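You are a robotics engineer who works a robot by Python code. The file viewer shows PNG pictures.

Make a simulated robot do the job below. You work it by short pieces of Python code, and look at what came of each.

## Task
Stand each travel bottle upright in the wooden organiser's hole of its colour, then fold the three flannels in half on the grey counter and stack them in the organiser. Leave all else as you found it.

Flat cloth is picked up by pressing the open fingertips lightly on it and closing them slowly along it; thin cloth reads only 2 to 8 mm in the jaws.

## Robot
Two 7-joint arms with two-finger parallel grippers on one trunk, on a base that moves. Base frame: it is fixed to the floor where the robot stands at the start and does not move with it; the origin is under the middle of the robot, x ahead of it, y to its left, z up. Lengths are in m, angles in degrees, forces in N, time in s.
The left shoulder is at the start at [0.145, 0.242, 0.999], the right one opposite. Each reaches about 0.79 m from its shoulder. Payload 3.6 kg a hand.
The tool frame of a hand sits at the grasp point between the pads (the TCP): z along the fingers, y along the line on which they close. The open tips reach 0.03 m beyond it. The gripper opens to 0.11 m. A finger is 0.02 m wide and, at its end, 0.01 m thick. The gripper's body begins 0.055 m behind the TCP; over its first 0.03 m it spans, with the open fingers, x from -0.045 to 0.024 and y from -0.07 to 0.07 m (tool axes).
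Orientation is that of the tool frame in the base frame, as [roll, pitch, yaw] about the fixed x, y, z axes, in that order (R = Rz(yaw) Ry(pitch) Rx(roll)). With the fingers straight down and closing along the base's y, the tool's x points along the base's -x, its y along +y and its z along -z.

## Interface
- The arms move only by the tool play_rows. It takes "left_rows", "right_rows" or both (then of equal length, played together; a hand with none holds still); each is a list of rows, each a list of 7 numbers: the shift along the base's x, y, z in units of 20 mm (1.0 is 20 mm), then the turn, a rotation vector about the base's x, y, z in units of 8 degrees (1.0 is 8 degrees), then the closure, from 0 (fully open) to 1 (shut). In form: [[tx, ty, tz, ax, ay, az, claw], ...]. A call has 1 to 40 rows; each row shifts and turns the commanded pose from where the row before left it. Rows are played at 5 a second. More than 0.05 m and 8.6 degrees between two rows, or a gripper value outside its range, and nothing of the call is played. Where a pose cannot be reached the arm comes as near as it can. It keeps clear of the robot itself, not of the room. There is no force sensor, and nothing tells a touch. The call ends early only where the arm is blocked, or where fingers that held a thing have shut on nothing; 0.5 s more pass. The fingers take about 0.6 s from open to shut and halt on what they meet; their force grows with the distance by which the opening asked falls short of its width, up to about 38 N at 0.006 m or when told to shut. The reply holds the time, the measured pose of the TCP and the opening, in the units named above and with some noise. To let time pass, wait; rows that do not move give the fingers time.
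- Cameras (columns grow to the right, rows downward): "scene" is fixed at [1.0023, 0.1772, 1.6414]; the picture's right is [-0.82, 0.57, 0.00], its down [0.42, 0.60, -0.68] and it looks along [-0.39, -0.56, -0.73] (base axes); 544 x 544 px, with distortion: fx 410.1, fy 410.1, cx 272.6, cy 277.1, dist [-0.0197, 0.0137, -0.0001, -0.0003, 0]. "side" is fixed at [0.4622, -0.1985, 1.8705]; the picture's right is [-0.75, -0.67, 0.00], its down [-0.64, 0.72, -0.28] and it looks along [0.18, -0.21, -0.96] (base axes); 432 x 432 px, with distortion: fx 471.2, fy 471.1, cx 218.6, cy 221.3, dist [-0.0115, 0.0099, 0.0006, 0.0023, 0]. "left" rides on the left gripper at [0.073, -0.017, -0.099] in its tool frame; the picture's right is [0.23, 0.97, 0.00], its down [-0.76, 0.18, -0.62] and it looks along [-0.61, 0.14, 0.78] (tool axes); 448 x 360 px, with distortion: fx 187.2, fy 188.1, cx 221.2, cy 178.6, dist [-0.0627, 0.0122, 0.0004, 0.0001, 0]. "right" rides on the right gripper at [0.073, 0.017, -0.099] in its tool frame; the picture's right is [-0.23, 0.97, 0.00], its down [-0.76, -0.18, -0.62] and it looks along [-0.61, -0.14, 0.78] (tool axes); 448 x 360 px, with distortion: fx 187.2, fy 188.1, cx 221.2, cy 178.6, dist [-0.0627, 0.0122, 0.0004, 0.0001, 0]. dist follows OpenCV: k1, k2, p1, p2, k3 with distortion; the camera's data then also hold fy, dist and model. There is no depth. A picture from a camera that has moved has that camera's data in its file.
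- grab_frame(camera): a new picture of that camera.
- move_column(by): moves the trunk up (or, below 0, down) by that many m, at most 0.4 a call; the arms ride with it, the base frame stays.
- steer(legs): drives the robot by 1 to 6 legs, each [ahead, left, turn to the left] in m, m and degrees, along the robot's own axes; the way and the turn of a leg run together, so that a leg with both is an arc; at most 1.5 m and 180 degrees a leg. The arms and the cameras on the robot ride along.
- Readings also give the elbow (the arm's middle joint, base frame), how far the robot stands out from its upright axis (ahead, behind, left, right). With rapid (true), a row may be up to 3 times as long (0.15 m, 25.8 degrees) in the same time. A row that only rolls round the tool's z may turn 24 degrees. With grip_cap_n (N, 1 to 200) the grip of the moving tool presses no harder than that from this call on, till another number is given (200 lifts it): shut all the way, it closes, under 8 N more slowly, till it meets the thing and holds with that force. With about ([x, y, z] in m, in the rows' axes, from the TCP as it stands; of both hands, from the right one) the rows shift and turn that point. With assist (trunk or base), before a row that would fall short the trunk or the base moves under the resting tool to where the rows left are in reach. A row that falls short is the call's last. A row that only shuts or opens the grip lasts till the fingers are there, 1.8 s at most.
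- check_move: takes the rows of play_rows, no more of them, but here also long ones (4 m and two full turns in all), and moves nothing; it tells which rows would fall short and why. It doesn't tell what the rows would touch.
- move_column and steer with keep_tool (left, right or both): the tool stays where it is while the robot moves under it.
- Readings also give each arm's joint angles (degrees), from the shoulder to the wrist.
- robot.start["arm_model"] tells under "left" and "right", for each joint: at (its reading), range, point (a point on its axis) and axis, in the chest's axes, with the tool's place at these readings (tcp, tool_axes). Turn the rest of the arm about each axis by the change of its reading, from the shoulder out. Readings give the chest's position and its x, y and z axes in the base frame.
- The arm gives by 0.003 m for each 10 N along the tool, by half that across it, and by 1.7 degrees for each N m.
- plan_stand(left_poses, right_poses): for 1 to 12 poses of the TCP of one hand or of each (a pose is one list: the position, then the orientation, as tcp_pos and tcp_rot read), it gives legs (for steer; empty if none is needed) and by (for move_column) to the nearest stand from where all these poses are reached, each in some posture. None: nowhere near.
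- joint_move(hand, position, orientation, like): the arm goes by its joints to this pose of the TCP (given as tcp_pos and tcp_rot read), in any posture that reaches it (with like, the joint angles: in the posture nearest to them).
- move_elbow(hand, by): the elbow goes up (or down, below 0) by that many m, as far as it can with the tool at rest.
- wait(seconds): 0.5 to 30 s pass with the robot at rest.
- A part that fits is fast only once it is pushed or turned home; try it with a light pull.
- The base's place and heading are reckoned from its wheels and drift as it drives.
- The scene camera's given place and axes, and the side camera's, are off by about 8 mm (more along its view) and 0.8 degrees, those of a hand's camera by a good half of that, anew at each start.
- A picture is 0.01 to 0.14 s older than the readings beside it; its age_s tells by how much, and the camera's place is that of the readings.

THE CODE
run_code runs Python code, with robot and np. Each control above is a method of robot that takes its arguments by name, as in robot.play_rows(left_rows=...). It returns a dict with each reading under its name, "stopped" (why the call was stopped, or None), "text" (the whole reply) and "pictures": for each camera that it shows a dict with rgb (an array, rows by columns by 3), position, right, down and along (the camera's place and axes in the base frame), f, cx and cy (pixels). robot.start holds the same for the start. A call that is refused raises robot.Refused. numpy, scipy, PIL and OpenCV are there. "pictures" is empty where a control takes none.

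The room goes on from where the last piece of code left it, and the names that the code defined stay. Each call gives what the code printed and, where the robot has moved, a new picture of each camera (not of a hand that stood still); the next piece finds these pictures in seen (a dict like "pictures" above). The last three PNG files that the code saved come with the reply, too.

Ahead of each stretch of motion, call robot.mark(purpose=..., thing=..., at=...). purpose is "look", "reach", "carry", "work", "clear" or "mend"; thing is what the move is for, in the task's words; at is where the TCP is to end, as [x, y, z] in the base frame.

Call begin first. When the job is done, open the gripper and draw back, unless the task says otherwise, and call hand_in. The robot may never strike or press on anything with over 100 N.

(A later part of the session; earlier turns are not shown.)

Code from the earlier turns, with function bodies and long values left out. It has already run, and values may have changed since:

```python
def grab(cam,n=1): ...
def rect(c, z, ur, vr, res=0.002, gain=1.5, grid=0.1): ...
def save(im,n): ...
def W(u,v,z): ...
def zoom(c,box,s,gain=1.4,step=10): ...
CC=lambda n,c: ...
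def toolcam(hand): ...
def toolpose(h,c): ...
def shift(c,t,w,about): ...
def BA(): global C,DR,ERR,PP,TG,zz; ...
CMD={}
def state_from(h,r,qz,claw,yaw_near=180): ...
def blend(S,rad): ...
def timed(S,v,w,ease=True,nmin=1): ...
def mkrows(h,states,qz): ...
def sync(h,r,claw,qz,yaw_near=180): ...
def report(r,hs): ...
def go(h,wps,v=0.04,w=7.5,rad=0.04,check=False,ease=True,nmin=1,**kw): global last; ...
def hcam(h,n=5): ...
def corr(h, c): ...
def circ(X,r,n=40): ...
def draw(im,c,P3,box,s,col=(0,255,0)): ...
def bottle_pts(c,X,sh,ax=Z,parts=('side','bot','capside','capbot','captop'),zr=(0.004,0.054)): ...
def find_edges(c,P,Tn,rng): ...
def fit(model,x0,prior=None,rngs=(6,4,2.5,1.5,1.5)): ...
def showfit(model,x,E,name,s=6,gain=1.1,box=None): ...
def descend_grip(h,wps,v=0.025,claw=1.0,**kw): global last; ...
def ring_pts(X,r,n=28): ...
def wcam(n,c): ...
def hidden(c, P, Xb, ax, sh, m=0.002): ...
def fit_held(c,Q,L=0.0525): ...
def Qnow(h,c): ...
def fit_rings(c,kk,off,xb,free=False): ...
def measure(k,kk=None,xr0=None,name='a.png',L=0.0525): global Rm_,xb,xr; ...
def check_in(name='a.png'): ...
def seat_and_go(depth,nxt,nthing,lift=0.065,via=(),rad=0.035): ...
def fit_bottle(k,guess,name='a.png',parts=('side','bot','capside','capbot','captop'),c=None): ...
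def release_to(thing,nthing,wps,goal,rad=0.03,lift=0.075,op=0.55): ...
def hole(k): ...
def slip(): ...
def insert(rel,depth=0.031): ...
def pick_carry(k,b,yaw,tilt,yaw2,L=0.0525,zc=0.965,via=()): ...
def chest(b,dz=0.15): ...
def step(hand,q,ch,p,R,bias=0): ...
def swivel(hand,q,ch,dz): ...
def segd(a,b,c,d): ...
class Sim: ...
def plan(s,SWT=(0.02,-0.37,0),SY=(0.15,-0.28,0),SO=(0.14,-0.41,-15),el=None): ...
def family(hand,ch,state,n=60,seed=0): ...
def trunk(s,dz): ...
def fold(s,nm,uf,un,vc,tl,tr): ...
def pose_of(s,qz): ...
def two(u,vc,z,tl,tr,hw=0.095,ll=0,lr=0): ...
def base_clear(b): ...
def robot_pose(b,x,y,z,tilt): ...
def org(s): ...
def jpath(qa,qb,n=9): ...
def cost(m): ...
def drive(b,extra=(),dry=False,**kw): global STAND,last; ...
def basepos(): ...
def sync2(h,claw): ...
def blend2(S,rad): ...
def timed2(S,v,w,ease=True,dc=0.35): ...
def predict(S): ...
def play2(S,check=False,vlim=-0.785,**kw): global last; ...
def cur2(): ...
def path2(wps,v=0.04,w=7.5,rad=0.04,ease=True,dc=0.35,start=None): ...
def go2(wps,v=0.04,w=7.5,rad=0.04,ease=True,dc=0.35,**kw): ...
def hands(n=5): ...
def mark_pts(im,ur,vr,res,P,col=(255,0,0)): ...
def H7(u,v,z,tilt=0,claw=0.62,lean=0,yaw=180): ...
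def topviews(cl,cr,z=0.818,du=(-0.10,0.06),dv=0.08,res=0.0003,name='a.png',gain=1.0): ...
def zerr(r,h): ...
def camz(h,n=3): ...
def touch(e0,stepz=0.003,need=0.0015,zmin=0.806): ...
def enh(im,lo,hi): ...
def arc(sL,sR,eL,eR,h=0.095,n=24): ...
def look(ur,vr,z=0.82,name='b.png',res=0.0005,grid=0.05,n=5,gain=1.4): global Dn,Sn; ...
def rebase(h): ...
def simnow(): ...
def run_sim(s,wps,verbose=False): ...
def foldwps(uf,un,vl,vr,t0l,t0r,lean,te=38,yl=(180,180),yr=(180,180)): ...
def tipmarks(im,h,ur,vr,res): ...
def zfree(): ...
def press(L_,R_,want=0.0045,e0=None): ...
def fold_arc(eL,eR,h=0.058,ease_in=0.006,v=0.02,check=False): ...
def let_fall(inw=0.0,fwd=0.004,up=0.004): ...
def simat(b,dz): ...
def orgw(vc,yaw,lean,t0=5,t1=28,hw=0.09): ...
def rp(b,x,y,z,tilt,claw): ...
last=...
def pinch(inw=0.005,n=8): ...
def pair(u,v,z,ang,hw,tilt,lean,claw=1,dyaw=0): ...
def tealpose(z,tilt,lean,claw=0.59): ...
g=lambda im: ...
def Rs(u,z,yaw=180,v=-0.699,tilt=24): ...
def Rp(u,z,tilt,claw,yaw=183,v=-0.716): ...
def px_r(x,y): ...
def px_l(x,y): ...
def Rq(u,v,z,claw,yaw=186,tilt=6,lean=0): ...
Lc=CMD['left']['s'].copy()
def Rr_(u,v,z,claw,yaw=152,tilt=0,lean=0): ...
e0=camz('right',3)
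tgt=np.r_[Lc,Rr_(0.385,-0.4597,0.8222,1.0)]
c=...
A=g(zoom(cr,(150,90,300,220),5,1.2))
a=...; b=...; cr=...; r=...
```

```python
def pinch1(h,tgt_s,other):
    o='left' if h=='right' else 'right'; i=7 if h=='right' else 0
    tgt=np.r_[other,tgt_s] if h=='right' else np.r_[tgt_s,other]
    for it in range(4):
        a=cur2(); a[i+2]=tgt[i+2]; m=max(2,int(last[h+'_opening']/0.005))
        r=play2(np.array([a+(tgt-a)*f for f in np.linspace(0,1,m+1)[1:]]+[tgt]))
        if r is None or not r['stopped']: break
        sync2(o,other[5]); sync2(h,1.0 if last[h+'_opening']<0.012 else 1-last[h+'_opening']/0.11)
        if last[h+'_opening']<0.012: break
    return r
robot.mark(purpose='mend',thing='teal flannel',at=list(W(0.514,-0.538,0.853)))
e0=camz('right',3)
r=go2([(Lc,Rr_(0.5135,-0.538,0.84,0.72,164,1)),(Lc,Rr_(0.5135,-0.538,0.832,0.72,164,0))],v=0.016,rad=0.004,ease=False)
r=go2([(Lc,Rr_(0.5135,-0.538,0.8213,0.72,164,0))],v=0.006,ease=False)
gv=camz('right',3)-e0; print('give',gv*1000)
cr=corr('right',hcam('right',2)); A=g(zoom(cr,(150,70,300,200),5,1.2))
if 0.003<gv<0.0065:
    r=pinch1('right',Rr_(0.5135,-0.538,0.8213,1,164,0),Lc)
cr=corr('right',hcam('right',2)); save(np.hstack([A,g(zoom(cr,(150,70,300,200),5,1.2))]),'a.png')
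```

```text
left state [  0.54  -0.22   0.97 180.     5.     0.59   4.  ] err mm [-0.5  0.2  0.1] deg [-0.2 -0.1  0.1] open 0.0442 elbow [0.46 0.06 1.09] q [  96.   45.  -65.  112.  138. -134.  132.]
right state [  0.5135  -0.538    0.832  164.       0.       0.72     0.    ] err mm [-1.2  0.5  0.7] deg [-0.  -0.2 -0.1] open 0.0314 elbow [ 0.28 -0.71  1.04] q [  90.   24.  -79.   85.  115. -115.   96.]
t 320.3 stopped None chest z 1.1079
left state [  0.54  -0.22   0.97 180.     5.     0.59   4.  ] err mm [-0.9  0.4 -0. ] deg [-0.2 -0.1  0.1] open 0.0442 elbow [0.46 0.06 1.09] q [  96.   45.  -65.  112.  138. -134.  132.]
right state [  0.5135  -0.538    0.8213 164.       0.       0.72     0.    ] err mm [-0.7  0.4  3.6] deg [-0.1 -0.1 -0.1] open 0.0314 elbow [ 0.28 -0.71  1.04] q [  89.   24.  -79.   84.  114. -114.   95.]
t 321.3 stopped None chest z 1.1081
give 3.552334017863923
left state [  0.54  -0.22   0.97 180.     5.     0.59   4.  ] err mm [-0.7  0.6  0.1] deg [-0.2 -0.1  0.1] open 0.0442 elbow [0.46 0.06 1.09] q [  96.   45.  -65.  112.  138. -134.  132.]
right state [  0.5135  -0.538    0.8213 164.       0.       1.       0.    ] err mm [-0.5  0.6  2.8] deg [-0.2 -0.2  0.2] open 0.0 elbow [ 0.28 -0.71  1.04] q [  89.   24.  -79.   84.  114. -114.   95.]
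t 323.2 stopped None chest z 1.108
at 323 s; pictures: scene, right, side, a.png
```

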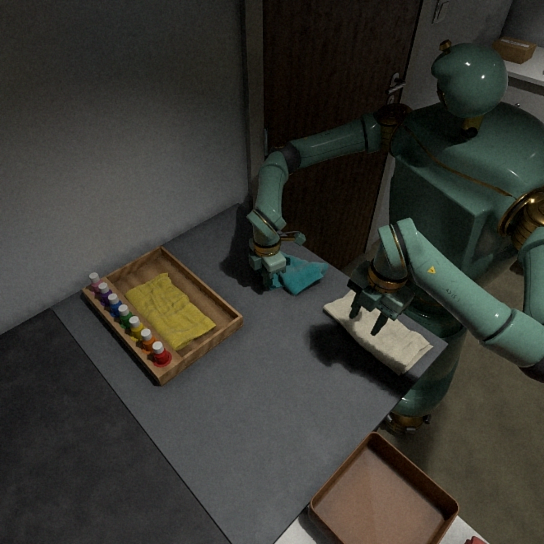

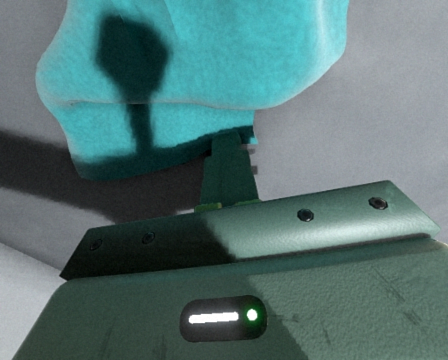

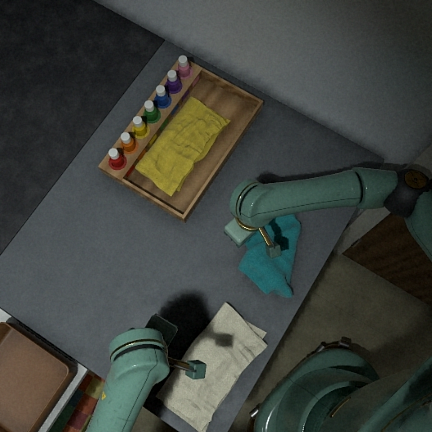

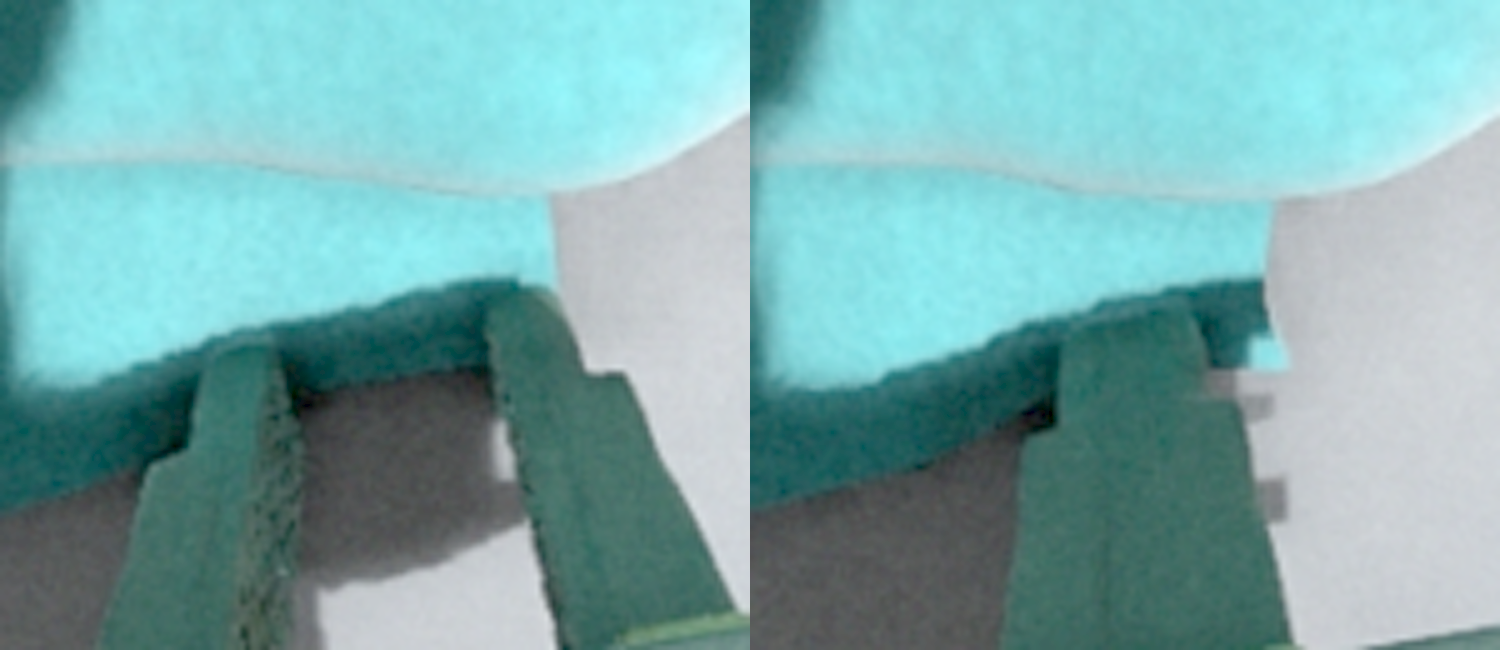

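```python
a=cur2(); b=np.r_[Lc,Rr_(0.5125,-0.540,0.836,1,164,0)]; c=np.r_[Lc,Rr_(0.512,-0.542,0.836,0.59,164,0)]; d=np.r_[Lc,Rr_(0.512,-0.542,0.8203,0.59,164,0)]
r=play2(np.array([(a+b)/2,b,(b+c)/2,c,c,c+(d-c)*0.45,c+(d-c)*0.75,d]))
gv=camz('right',3)-e0; print('give',gv*1000)
cr=corr('right',hcam('right',2)); A=g(zoom(cr,(150,70,300,200),5,1.2))
if r and not r['stopped'] and 0.003<gv<0.007:
    r=pinch1('right',Rr_(0.512,-0.542,0.8203,1,164,0),Lc)
cr=corr('right',hcam('right',2)); save(np.hstack([A,g(zoom(cr,(150,70,300,200),5,1.2))]),'a.png')
```

```text
left state [  0.54  -0.22   0.97 180.     5.     0.59   4.  ] err mm [-0.9  0.6  0.1] deg [-0.2 -0.1  0.1] open 0.0442 elbow [0.46 0.06 1.09] q [  96.   45.  -65.  112.  138. -134.  132.]
right state [  0.512   -0.542    0.8203 164.       0.       0.59     0.    ] err mm [-0.4  1.1  5.4] deg [-0.7 -0.1  0.2] open 0.0447 elbow [ 0.28 -0.71  1.04] q [  89.   24.  -80.   84.  114. -115.   95.]
t 325.3 stopped None chest z 1.1081
give 5.410936614785755
left state [  0.54  -0.22   0.97 180.     5.     0.59   4.  ] err mm [-0.8  0.6  0.3] deg [-0.2 -0.1  0.1] open 0.0442 elbow [0.46 0.06 1.09] q [  96.   45.  -65.  112.  138. -134.  132.]
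right state [  0.512   -0.542    0.8203 164.       0.       1.       0.    ] err mm [-0.6 -0.   4. ] deg [-0.2 -0.3  0.2] open 0.0051 elbow [ 0.28 -0.71  1.04] q [  89.   25.  -79.   84.  114. -114.   95.]
t 333.9 stopped None chest z 1.108
at 334 s; pictures: scene, right, side, a.png
```

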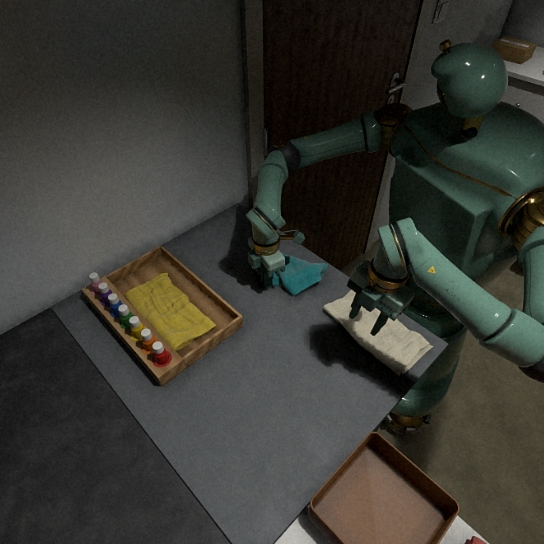

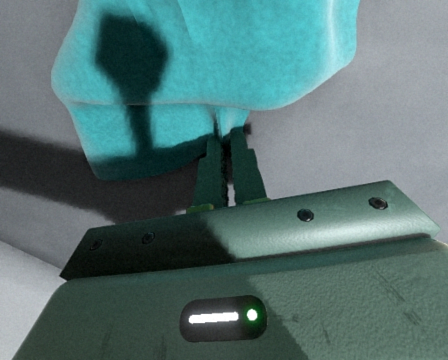

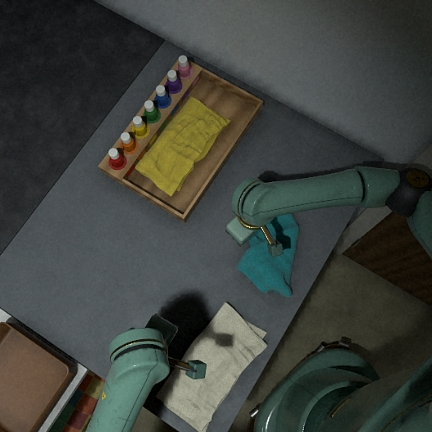

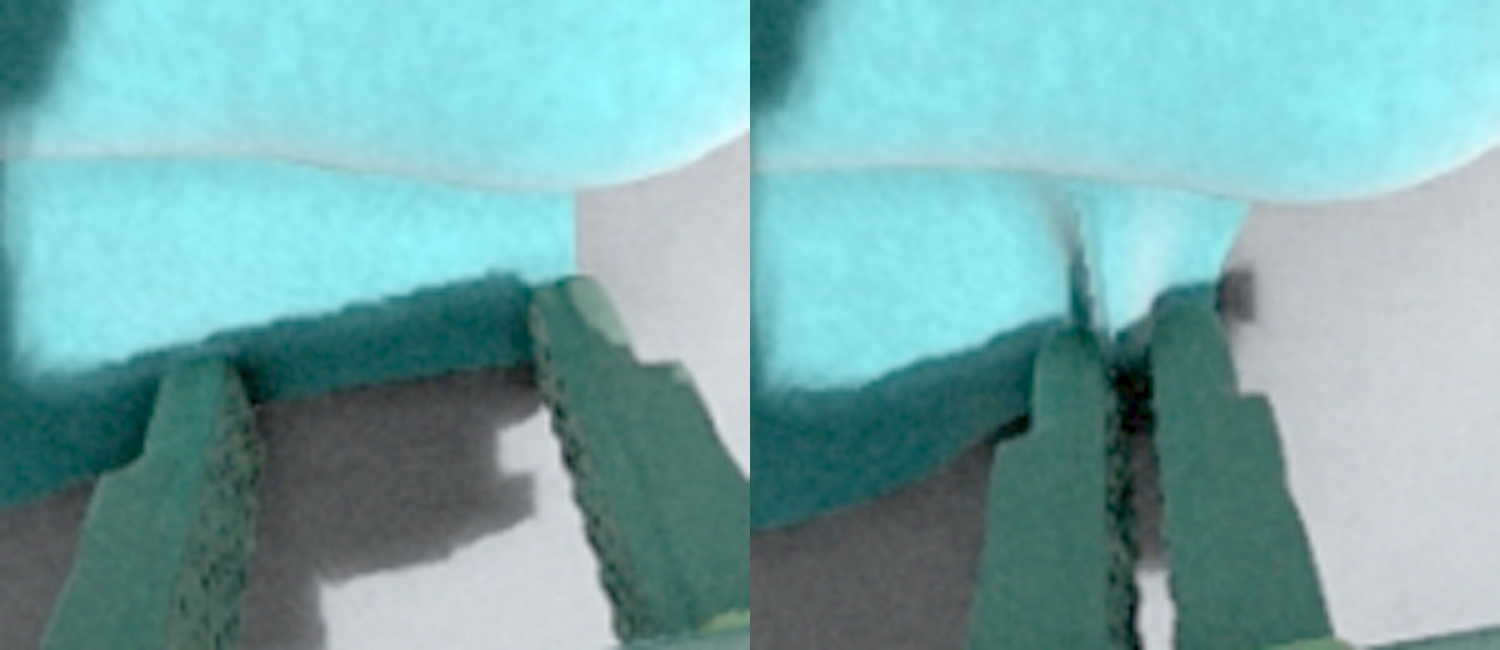

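```python
w=[(Lc,Rr_(0.513,-0.555,0.87,1,165,-2,2)),(Lc,Rr_(0.51,-0.63,0.935,1,168,-6,8)),(H7(0.55,-0.30,0.95,3,0.59,6,176),Rr_(0.515,-0.715,0.945,1,172,-10,14))]
r=go2(w,v=0.016,rad=0.03)
if r:
    look((0.32,0.62),(-0.80,-0.40),z=0.819,n=2,gain=1.9)
    cl,cr=hands(2); save(np.hstack([g(zoom(cl,(0,0,448,220),2,1.2)),g(zoom(cr,(0,0,448,220),2,1.0))]),'a.png')
```

```text
left state [  0.55  -0.3    0.95 176.     3.     0.59   6.  ] err mm [-0.   0.1 -0.4] deg [ 0.  -0.1  0.1] open 0.0442 elbow [ 0.48 -0.01  1.07] q [  93.   31.  -64.  100.  131. -132.  127.]
right state [  0.515  -0.715   0.945 172.    -10.      1.     14.   ] err mm [-0.5  0.3  0.2] deg [0.2 0.  0. ] open 0.0046 elbow [ 0.27 -0.73  1.12] q [ 106.   28.  -85.   63.  136. -142.   80.]
t 337.8 stopped None chest z 1.1084
at 338 s; pictures: scene, right, left, side, b.png, a.png
```

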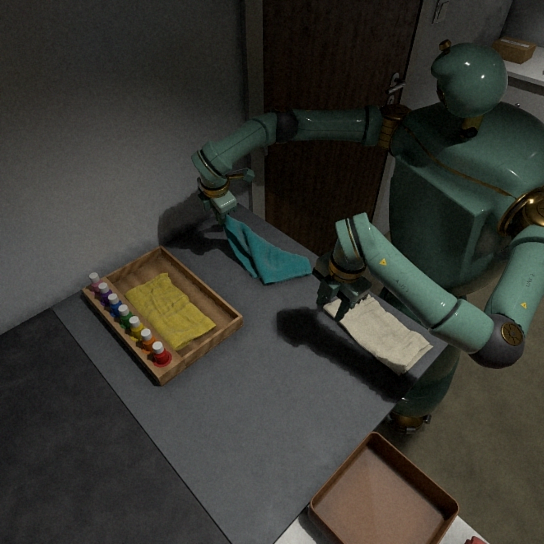

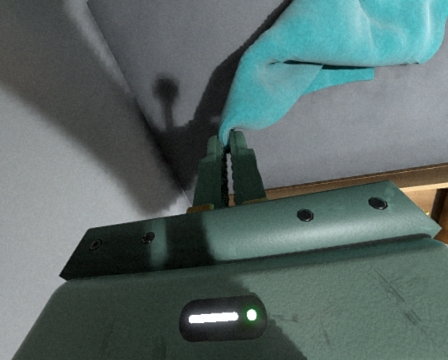

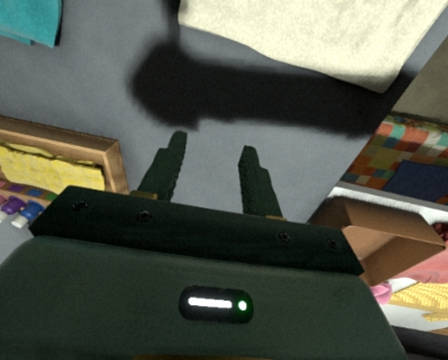

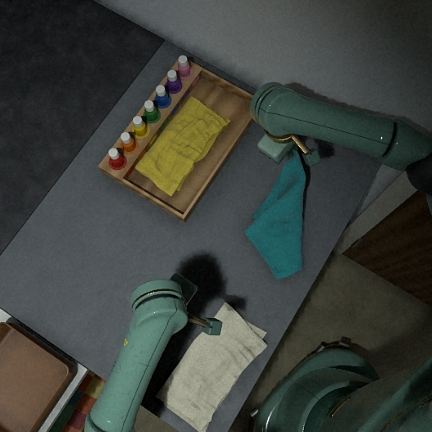

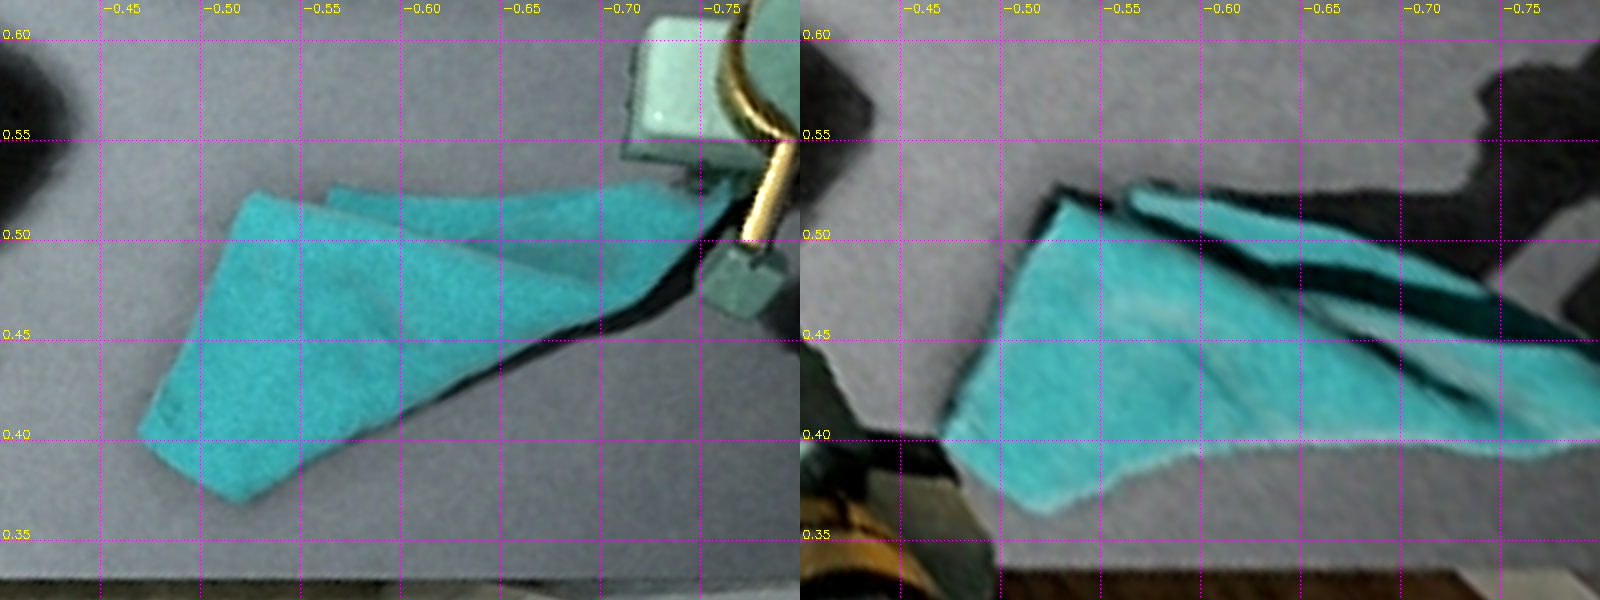

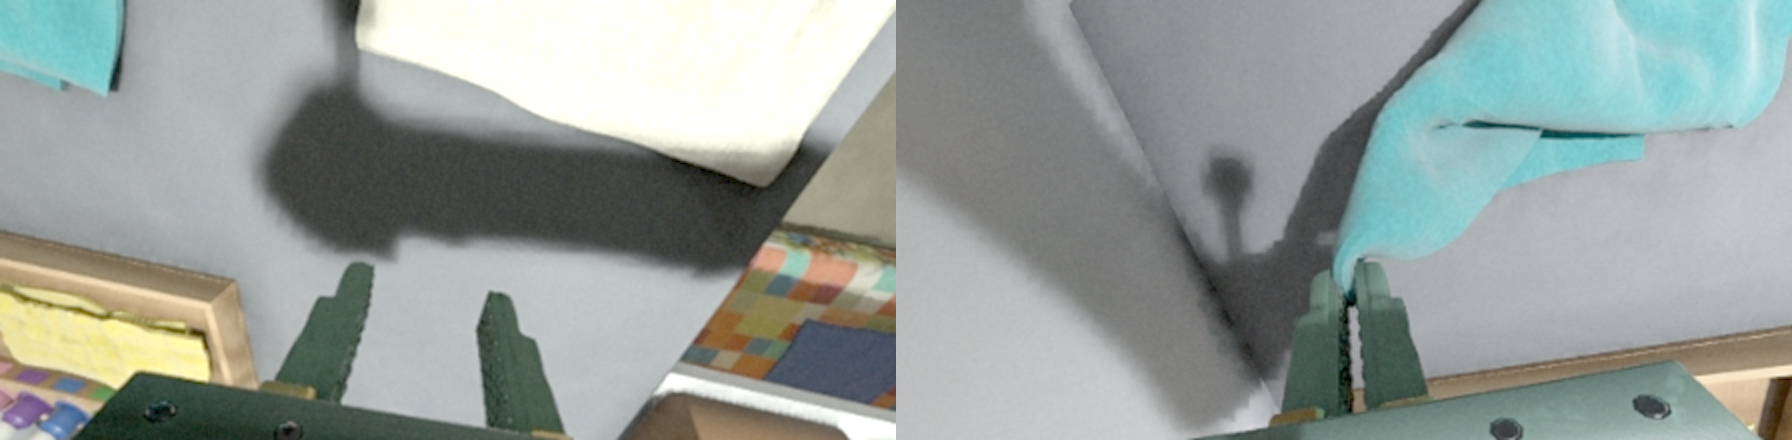

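```python
import io,contextlib
def quiet(f,*a,**k):
    with contextlib.redirect_stdout(io.StringIO()): return f(*a,**k)
print(basepos())
for b in [None,(0.04,-0.27,-24),(0.03,-0.28,-30),(0.06,-0.27,-30),(0.05,-0.30,-30),(0.05,-0.28,-36)]:
  for tl in (4,12):
    s=simnow()
    if b: quiet(s.drive,b)
    Rh=H7(0.53,-0.742,0.888,-12,1,0,175)
    w=[(H7(0.535,-0.50,0.93,tl,0.59,8,172),Rh),(H7(0.53,-0.595,0.86,tl,0.59,1,172),Rh),(H7(0.518,-0.595,0.822,tl,0.59,0,172),Rh)]
    em,vm,mm,zm=run_sim(s,w); print(b,tl,round(em,4),round(vm,3),round(mm,1),round(zm,3),s.q['left'].round(),s.q['right'].round())
```

```text
[  0.00400812  -0.26859597 -16.9       ]
None 4 0.0312 -0.726 3.0 1.06 [ 96. -20. -90.  41. 107. -94.  99.] [  98.   23.  -75.   40.  129. -136.   55.]
None 12 0.0227 -0.726 3.0 1.051 [ 94. -20. -90.  46.  98. -94. 104.] [  98.   23.  -75.   40.  129. -136.   55.]
(0.04, -0.27, -24) 4 0.0001 -0.745 7.0 1.031 [  87.  -16.  -73.   47.   98. -115.  113.] [  98.   18.  -76.   43.  130. -136.   57.]
(0.04, -0.27, -24) 12 0.0002 -0.745 9.1 1.022 [  86.  -14.  -76.   56.   92. -115.  120.] [  98.   18.  -76.   43.  130. -136.   57.]
(0.03, -0.28, -30) 4 0.0068 -0.771 9.1 1.017 [  86.   -2.  -72.   63.  102. -119.  123.] [ 102.   -5.  -75.   11.  118. -128.   36.]
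(0.03, -0.28, -30) 12 0.0068 -0.771 9.1 1.012 [  85.   -1.  -75.   70.   96. -120.  128.] [ 102.   -5.  -75.   11.  118. -128.   36.]
(0.06, -0.27, -30) 4 0.0002 -0.763 18.9 1.018 [  86.   -4.  -75.   65.  104. -119.  127.] [  99.    9.  -76.   37.  128. -136.   53.]
(0.06, -0.27, -30) 12 0.0002 -0.763 19.5 1.016 [  86.   -3.  -78.   71.   98. -120.  133.] [  99.    9.  -76.   37.  128. -136.   53.]
(0.05, -0.3, -30) 4 0.0002 -0.796 25.4 1.013 [  85.    2.  -75.   74.  106. -121.  130.] [  99.    6.  -77.   38.  129. -135.   56.]
(0.05, -0.3, -30) 12 0.0001 -0.796 25.7 1.011 [  85.    3.  -78.   79.  100. -122.  136.] [  99.    6.  -77.   38.  129. -135.   56.]
(0.05, -0.28, -36) 4 0.0129 -0.788 9.8 1.013 [  85.    9.  -75.   77.  107. -121.  134.] [ 102.  -11.  -73.   12.  115. -126.   35.]
(0.05, -0.28, -36) 12 0.0129 -0.788 9.8 1.013 [  85.    9.  -78.   82.  101. -122.  139.] [ 102.  -11.  -73.   12.  115. -126.   35.]
at 338 s; pictures: none, as the robot has not moved
```

```python
SR=(0.045,-0.265,-25)
drive(SR,dry=True)
```

```text
leg [ 0.037  0.018 -8.1  ]
{'bin': 0.212, 'pedal': 0.2, 'leg': 0.073, 'wall': 0.272} min v of extras [np.float64(-0.757)] end [ 0.087 -0.254]
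at 338 s; pictures: none, as the robot has not moved
```

```python
robot.mark(purpose='mend',thing='teal flannel',at=list(W(0.52,-0.595,0.855)))
r=drive(SR,keep_tool='right')
sync2('left',0.59); sync2('right',1.0); print(cur2().round(3))
if not r['stopped']:
    Rh=H7(0.53,-0.742,0.892,-12,1,0,175)
    w=[(H7(0.56,-0.48,0.93,6,0.59,8,172),H7(0.524,-0.732,0.915,-11,1,5,174)),(H7(0.535,-0.585,0.885,6,0.59,2,172),Rh),(H7(0.532,-0.592,0.862,6,0.59,0,172),Rh)]
    r=go2(w,v=0.022,rad=0.02)
    if r:
        cl,cr=hands(3); Sn=grab('scene',2)
        U5=(0.42,0.58);V5=(-0.70,-0.50)
        save(np.hstack([rect(wcam('scene',Sn),0.819,U5,V5,0.00022,2.0,0.02),tipmarks(rect(cl,0.819,U5,V5,0.00022,1.6,0.02),'left',U5,V5,0.00022)]),'b.png')
        save(np.hstack([g(zoom(cl,(60,20,340,200),3,1.2)),g(zoom(cr,(168,20,448,200),3,1.0))]),'a.png')
```

```text
leg [ 0.037  0.018 -8.1  ]
{'bin': 0.212, 'pedal': 0.2, 'leg': 0.073, 'wall': 0.272} min v of extras [np.float64(-0.757)] end [ 0.087 -0.254]
base [  0.046  -0.262 -24.6  ] stopped None t 340.1
left [ 0.579 -0.37   0.979] [-174.0, 3.5, 177.5] 0.0442 elbow [ 0.55 -0.08  1.07]
right [ 0.52  -0.709  0.974] [-166.0, -7.9, 179.1] 0.0046 elbow [ 0.27 -0.73  1.12]
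[  0.581  -0.374   0.95  167.999   2.241   0.59    6.123   0.515  -0.716   0.946 172.101 -10.101   1.     14.   ]
left state [  0.532  -0.592   0.862 172.      6.      0.59    0.   ] err mm [ 0.2 -0.  -0.3] deg [ 0.1 -0.1 -0.1] open 0.0442 elbow [ 0.45 -0.31  1.05] q [  90.  -15.  -70.   49.  100. -120.  117.]
right state [  0.53   -0.742   0.892 175.    -12.      1.      0.   ] err mm [-0.   0.6  0.1] deg [-0.4 -0.1  0.2] open 0.0046 elbow [ 0.29 -0.71  1.08] q [  98.   16.  -74.   41.  128. -138.   56.]
t 343.1 stopped None chest z 1.1076
at 344 s; pictures: scene, right, left, side, b.png, a.png
```

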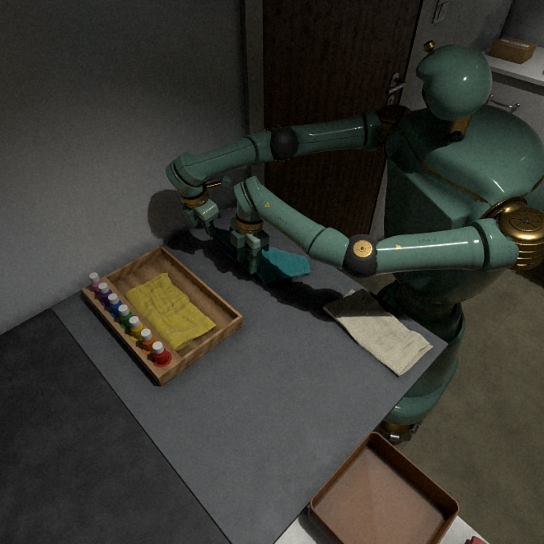

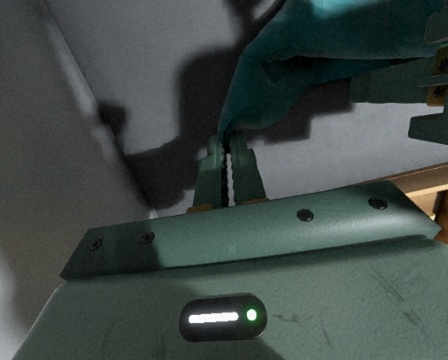

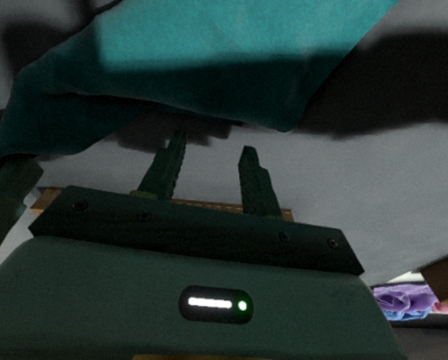

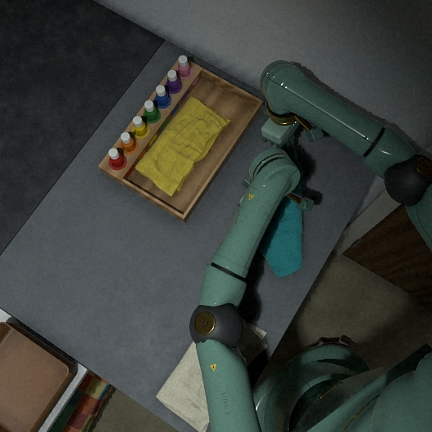

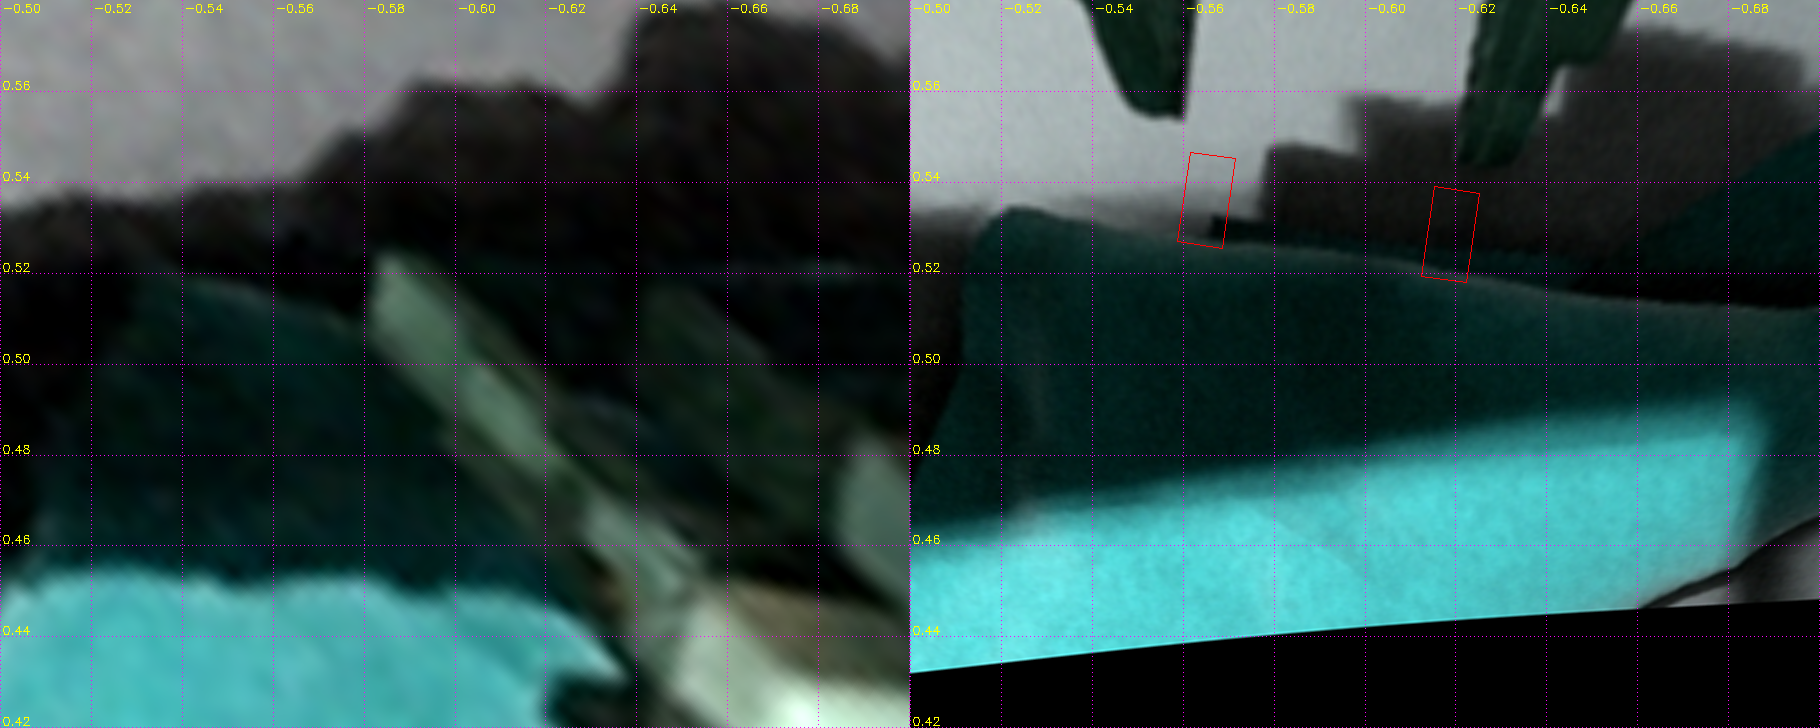

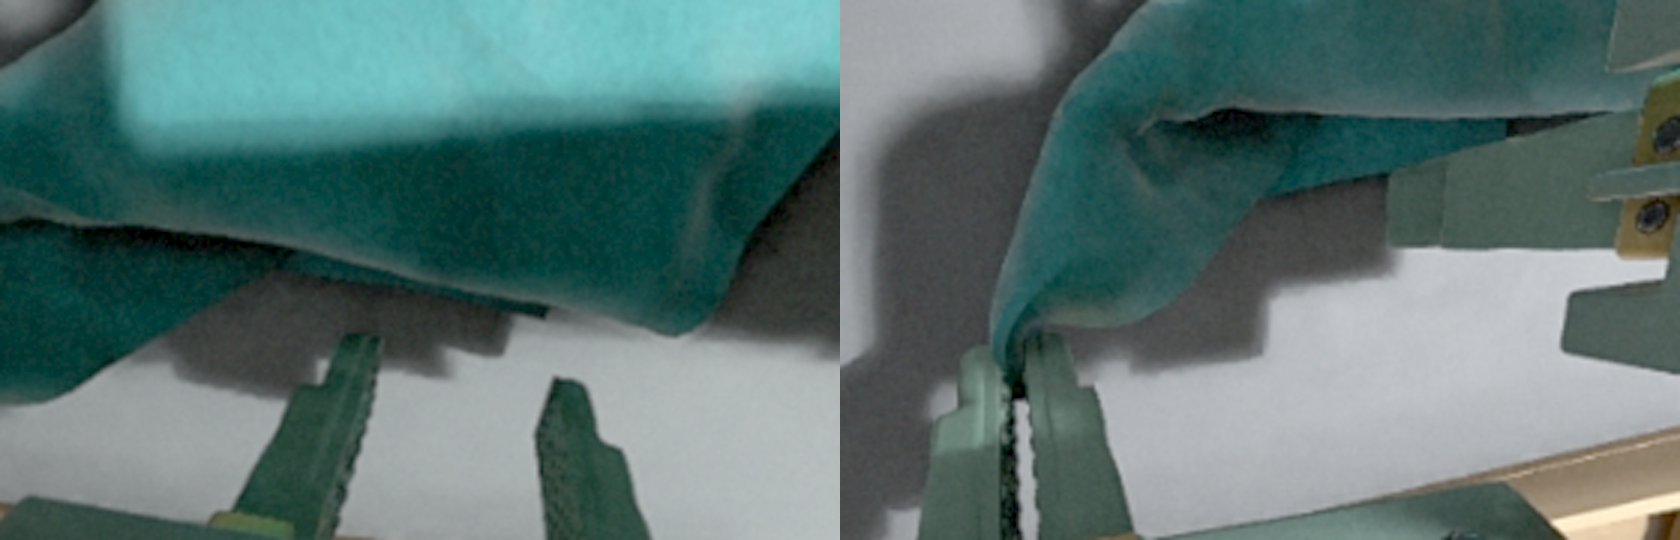

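```python
Rh=CMD['right']['s'].copy()
def Lq(u,v,z,claw,tilt=3,yaw=172,lean=0): return H7(u,v,z,tilt,claw,lean,yaw)
e0=camz('left',3)
r=go2([(Lq(0.535,-0.597,0.836,0.59,4),Rh),(Lq(0.5205,-0.596,0.834,0.59),Rh)],v=0.009,rad=0.004,ease=False)
r=go2([(Lq(0.5205,-0.596,0.8215,0.59),Rh)],v=0.006,ease=False)
gv=camz('left',3)-e0; print('give',gv*1000)
cl,cr=hands(2); save(np.hstack([g(zoom(cl,(130,70,300,200),5,1.6)),g(zoom(cr,(278,20,448,150),5,1.4))]),'a.png')
```

```text
left state [  0.5205  -0.596    0.834  172.       3.       0.59     0.    ] err mm [-0.4  0.5  0.2] deg [-0.1 -0.3 -0.1] open 0.0442 elbow [ 0.45 -0.31  1.04] q [  88.  -17.  -70.   46.   98. -117.  114.]
right state [  0.53   -0.742   0.892 175.    -12.      1.      0.   ] err mm [-0.2  0.5  0.1] deg [-0.4 -0.1  0.2] open 0.0046 elbow [ 0.29 -0.71  1.08] q [  98.   16.  -74.   41.  128. -138.   56.]
t 345.2 stopped None chest z 1.1076
left state [  0.5205  -0.596    0.8215 172.       3.       0.59     0.    ] err mm [-0.1  0.2  3.8] deg [-0.2 -0.3 -0.1] open 0.0442 elbow [ 0.44 -0.31  1.03] q [  87.  -17.  -70.   45.   97. -116.  113.]
right state [  0.53   -0.742   0.892 175.    -12.      1.      0.   ] err mm [-0.5  0.7  0.6] deg [-0.4 -0.1  0.2] open 0.0046 elbow [ 0.29 -0.71  1.08] q [  98.   16.  -74.   41.  128. -138.   56.]
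t 346.1 stopped None chest z 1.1077
give 3.344393256874856
at 346 s; pictures: scene, left, side, a.png
```

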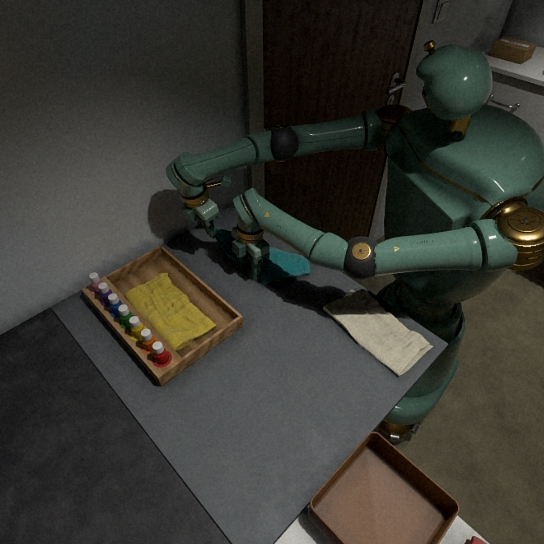

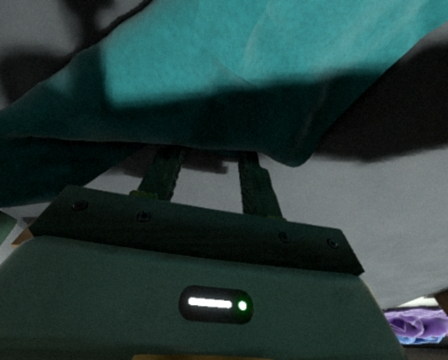

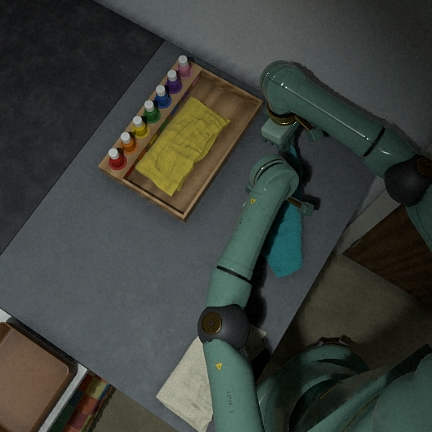

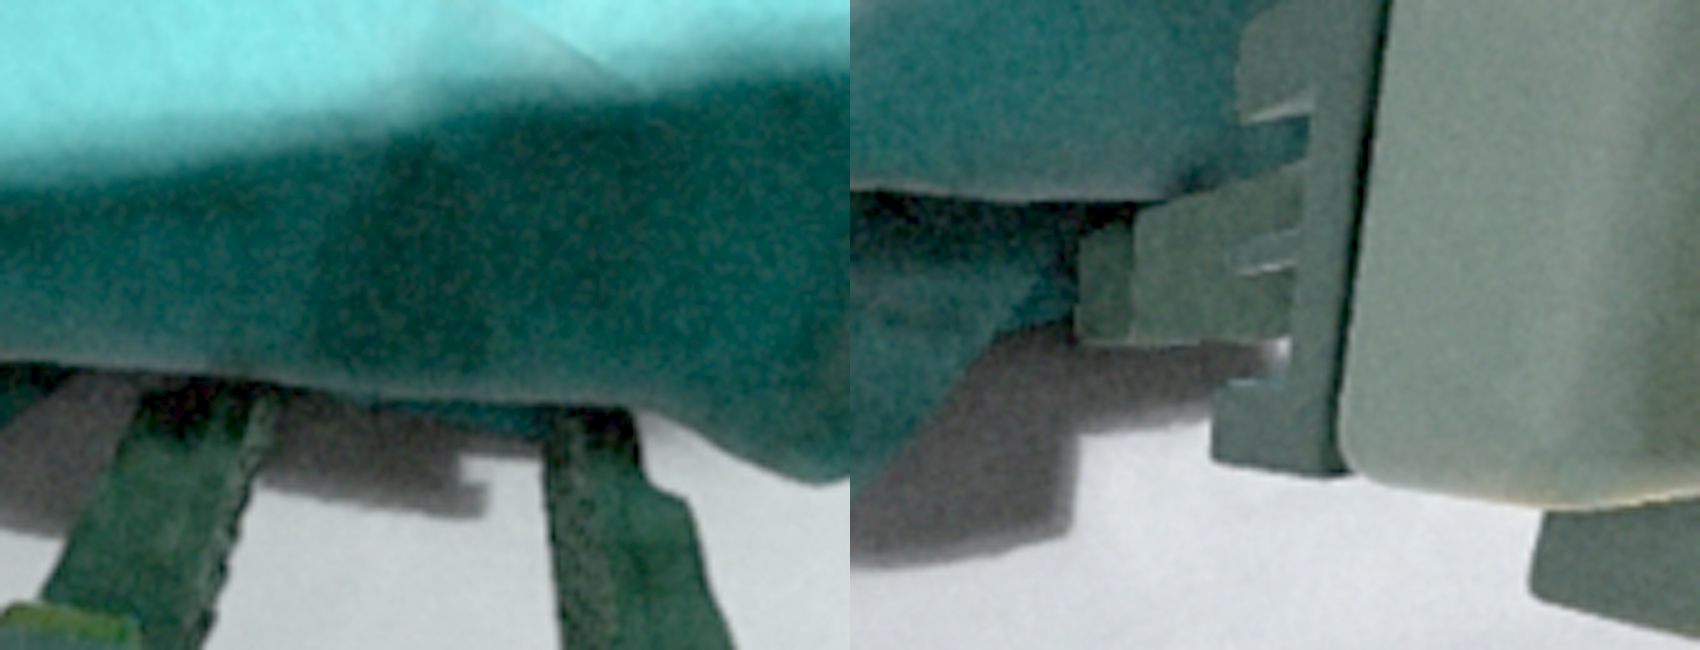

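```python
r=pinch1('left',Lq(0.5205,-0.598,0.8198,1),Rh)
cl,cr=hands(2); save(np.hstack([g(zoom(cl,(130,70,300,200),5,1.6)),g(zoom(cr,(278,20,448,150),5,1.4))]),'a.png')
```

```text
left state [  0.5205  -0.598    0.8198 172.       3.       1.       0.    ] err mm [-0.9  0.4  5.1] deg [-0.1  0.1  0.1] open 0.0036 elbow [ 0.44 -0.31  1.03] q [  87.  -18.  -70.   43.   97. -116.  112.]
right state [  0.53   -0.742   0.892 175.    -12.      1.      0.   ] err mm [-0.5  0.9  0.4] deg [-0.4 -0.1  0.1] open 0.0047 elbow [ 0.29 -0.71  1.08] q [  98.   16.  -74.   41.  128. -138.   56.]
t 348.6 stopped None chest z 1.1075
at 349 s; pictures: scene, left, side, a.png
```

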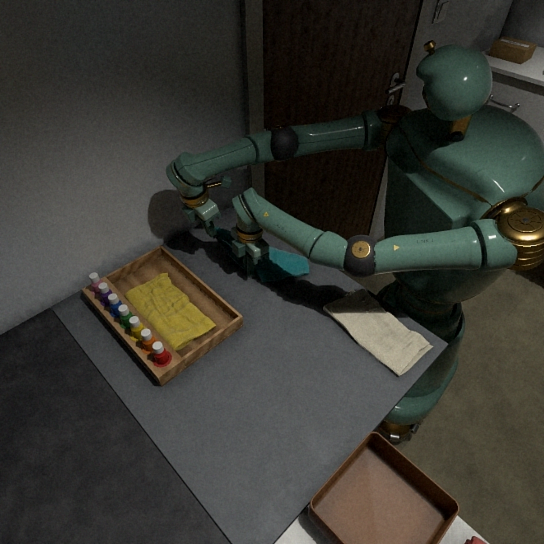

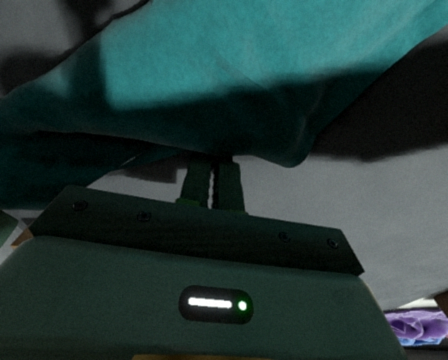

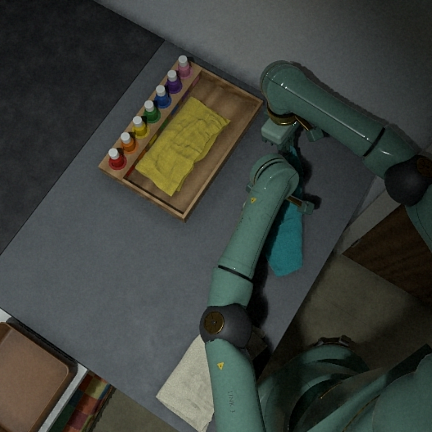

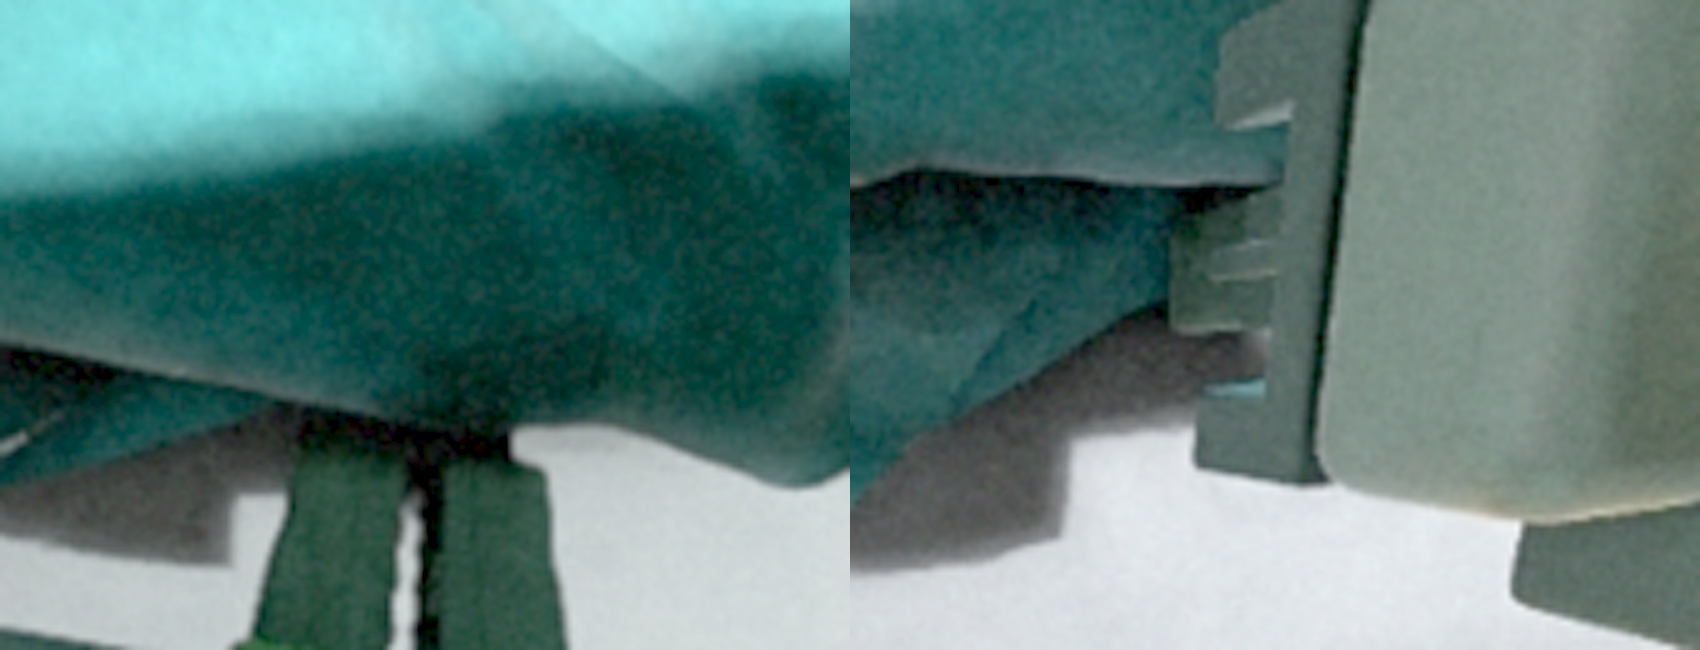

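```python
HW=0.081
w=[(H7(0.532,-0.585,0.87,2,1,3,174),H7(0.533,-0.738,0.905,-8,1,2,176)),pair(0.535,-0.625,0.97,0,HW,4,6,dyaw=-4),pair(0.525,-0.56,1.06,0,HW,16,4,dyaw=-3),pair(0.52,-0.545,1.115,0,HW,22,2,dyaw=-2)]
r=go2(w,v=0.018,rad=0.03)
if r:
    cl,cr=hands(1); Sn=grab('scene',1)
    save(g(zoom(Sn,(170,150,370,330),5,1.8)),'b.png')
    save(np.hstack([g(zoom(cl,(0,0,448,220),2,1.2)),g(zoom(cr,(0,0,448,220),2,1.0))]),'a.png')
```

```text
left state [  0.52   -0.464   1.115 178.     22.      1.      2.   ] err mm [-0.1  0.5  0.4] deg [ 0.2  0.2 -0. ] open 0.0035 elbow [ 0.5  -0.18  1.25] q [ 131.   10.  -84.   88.  143. -131.  149.]
right state [  0.52   -0.626   1.115 178.     22.      1.      2.   ] err mm [-0.4  0.4  0.2] deg [-0.1 -0.1  0.2] open 0.0047 elbow [ 0.23 -0.76  1.18] q [ 116.   30.  -67.   90.  132. -129.   83.]
t 353.1 stopped None chest z 1.1076
at 355 s; pictures: scene, right, left, side, b.png, a.png
```

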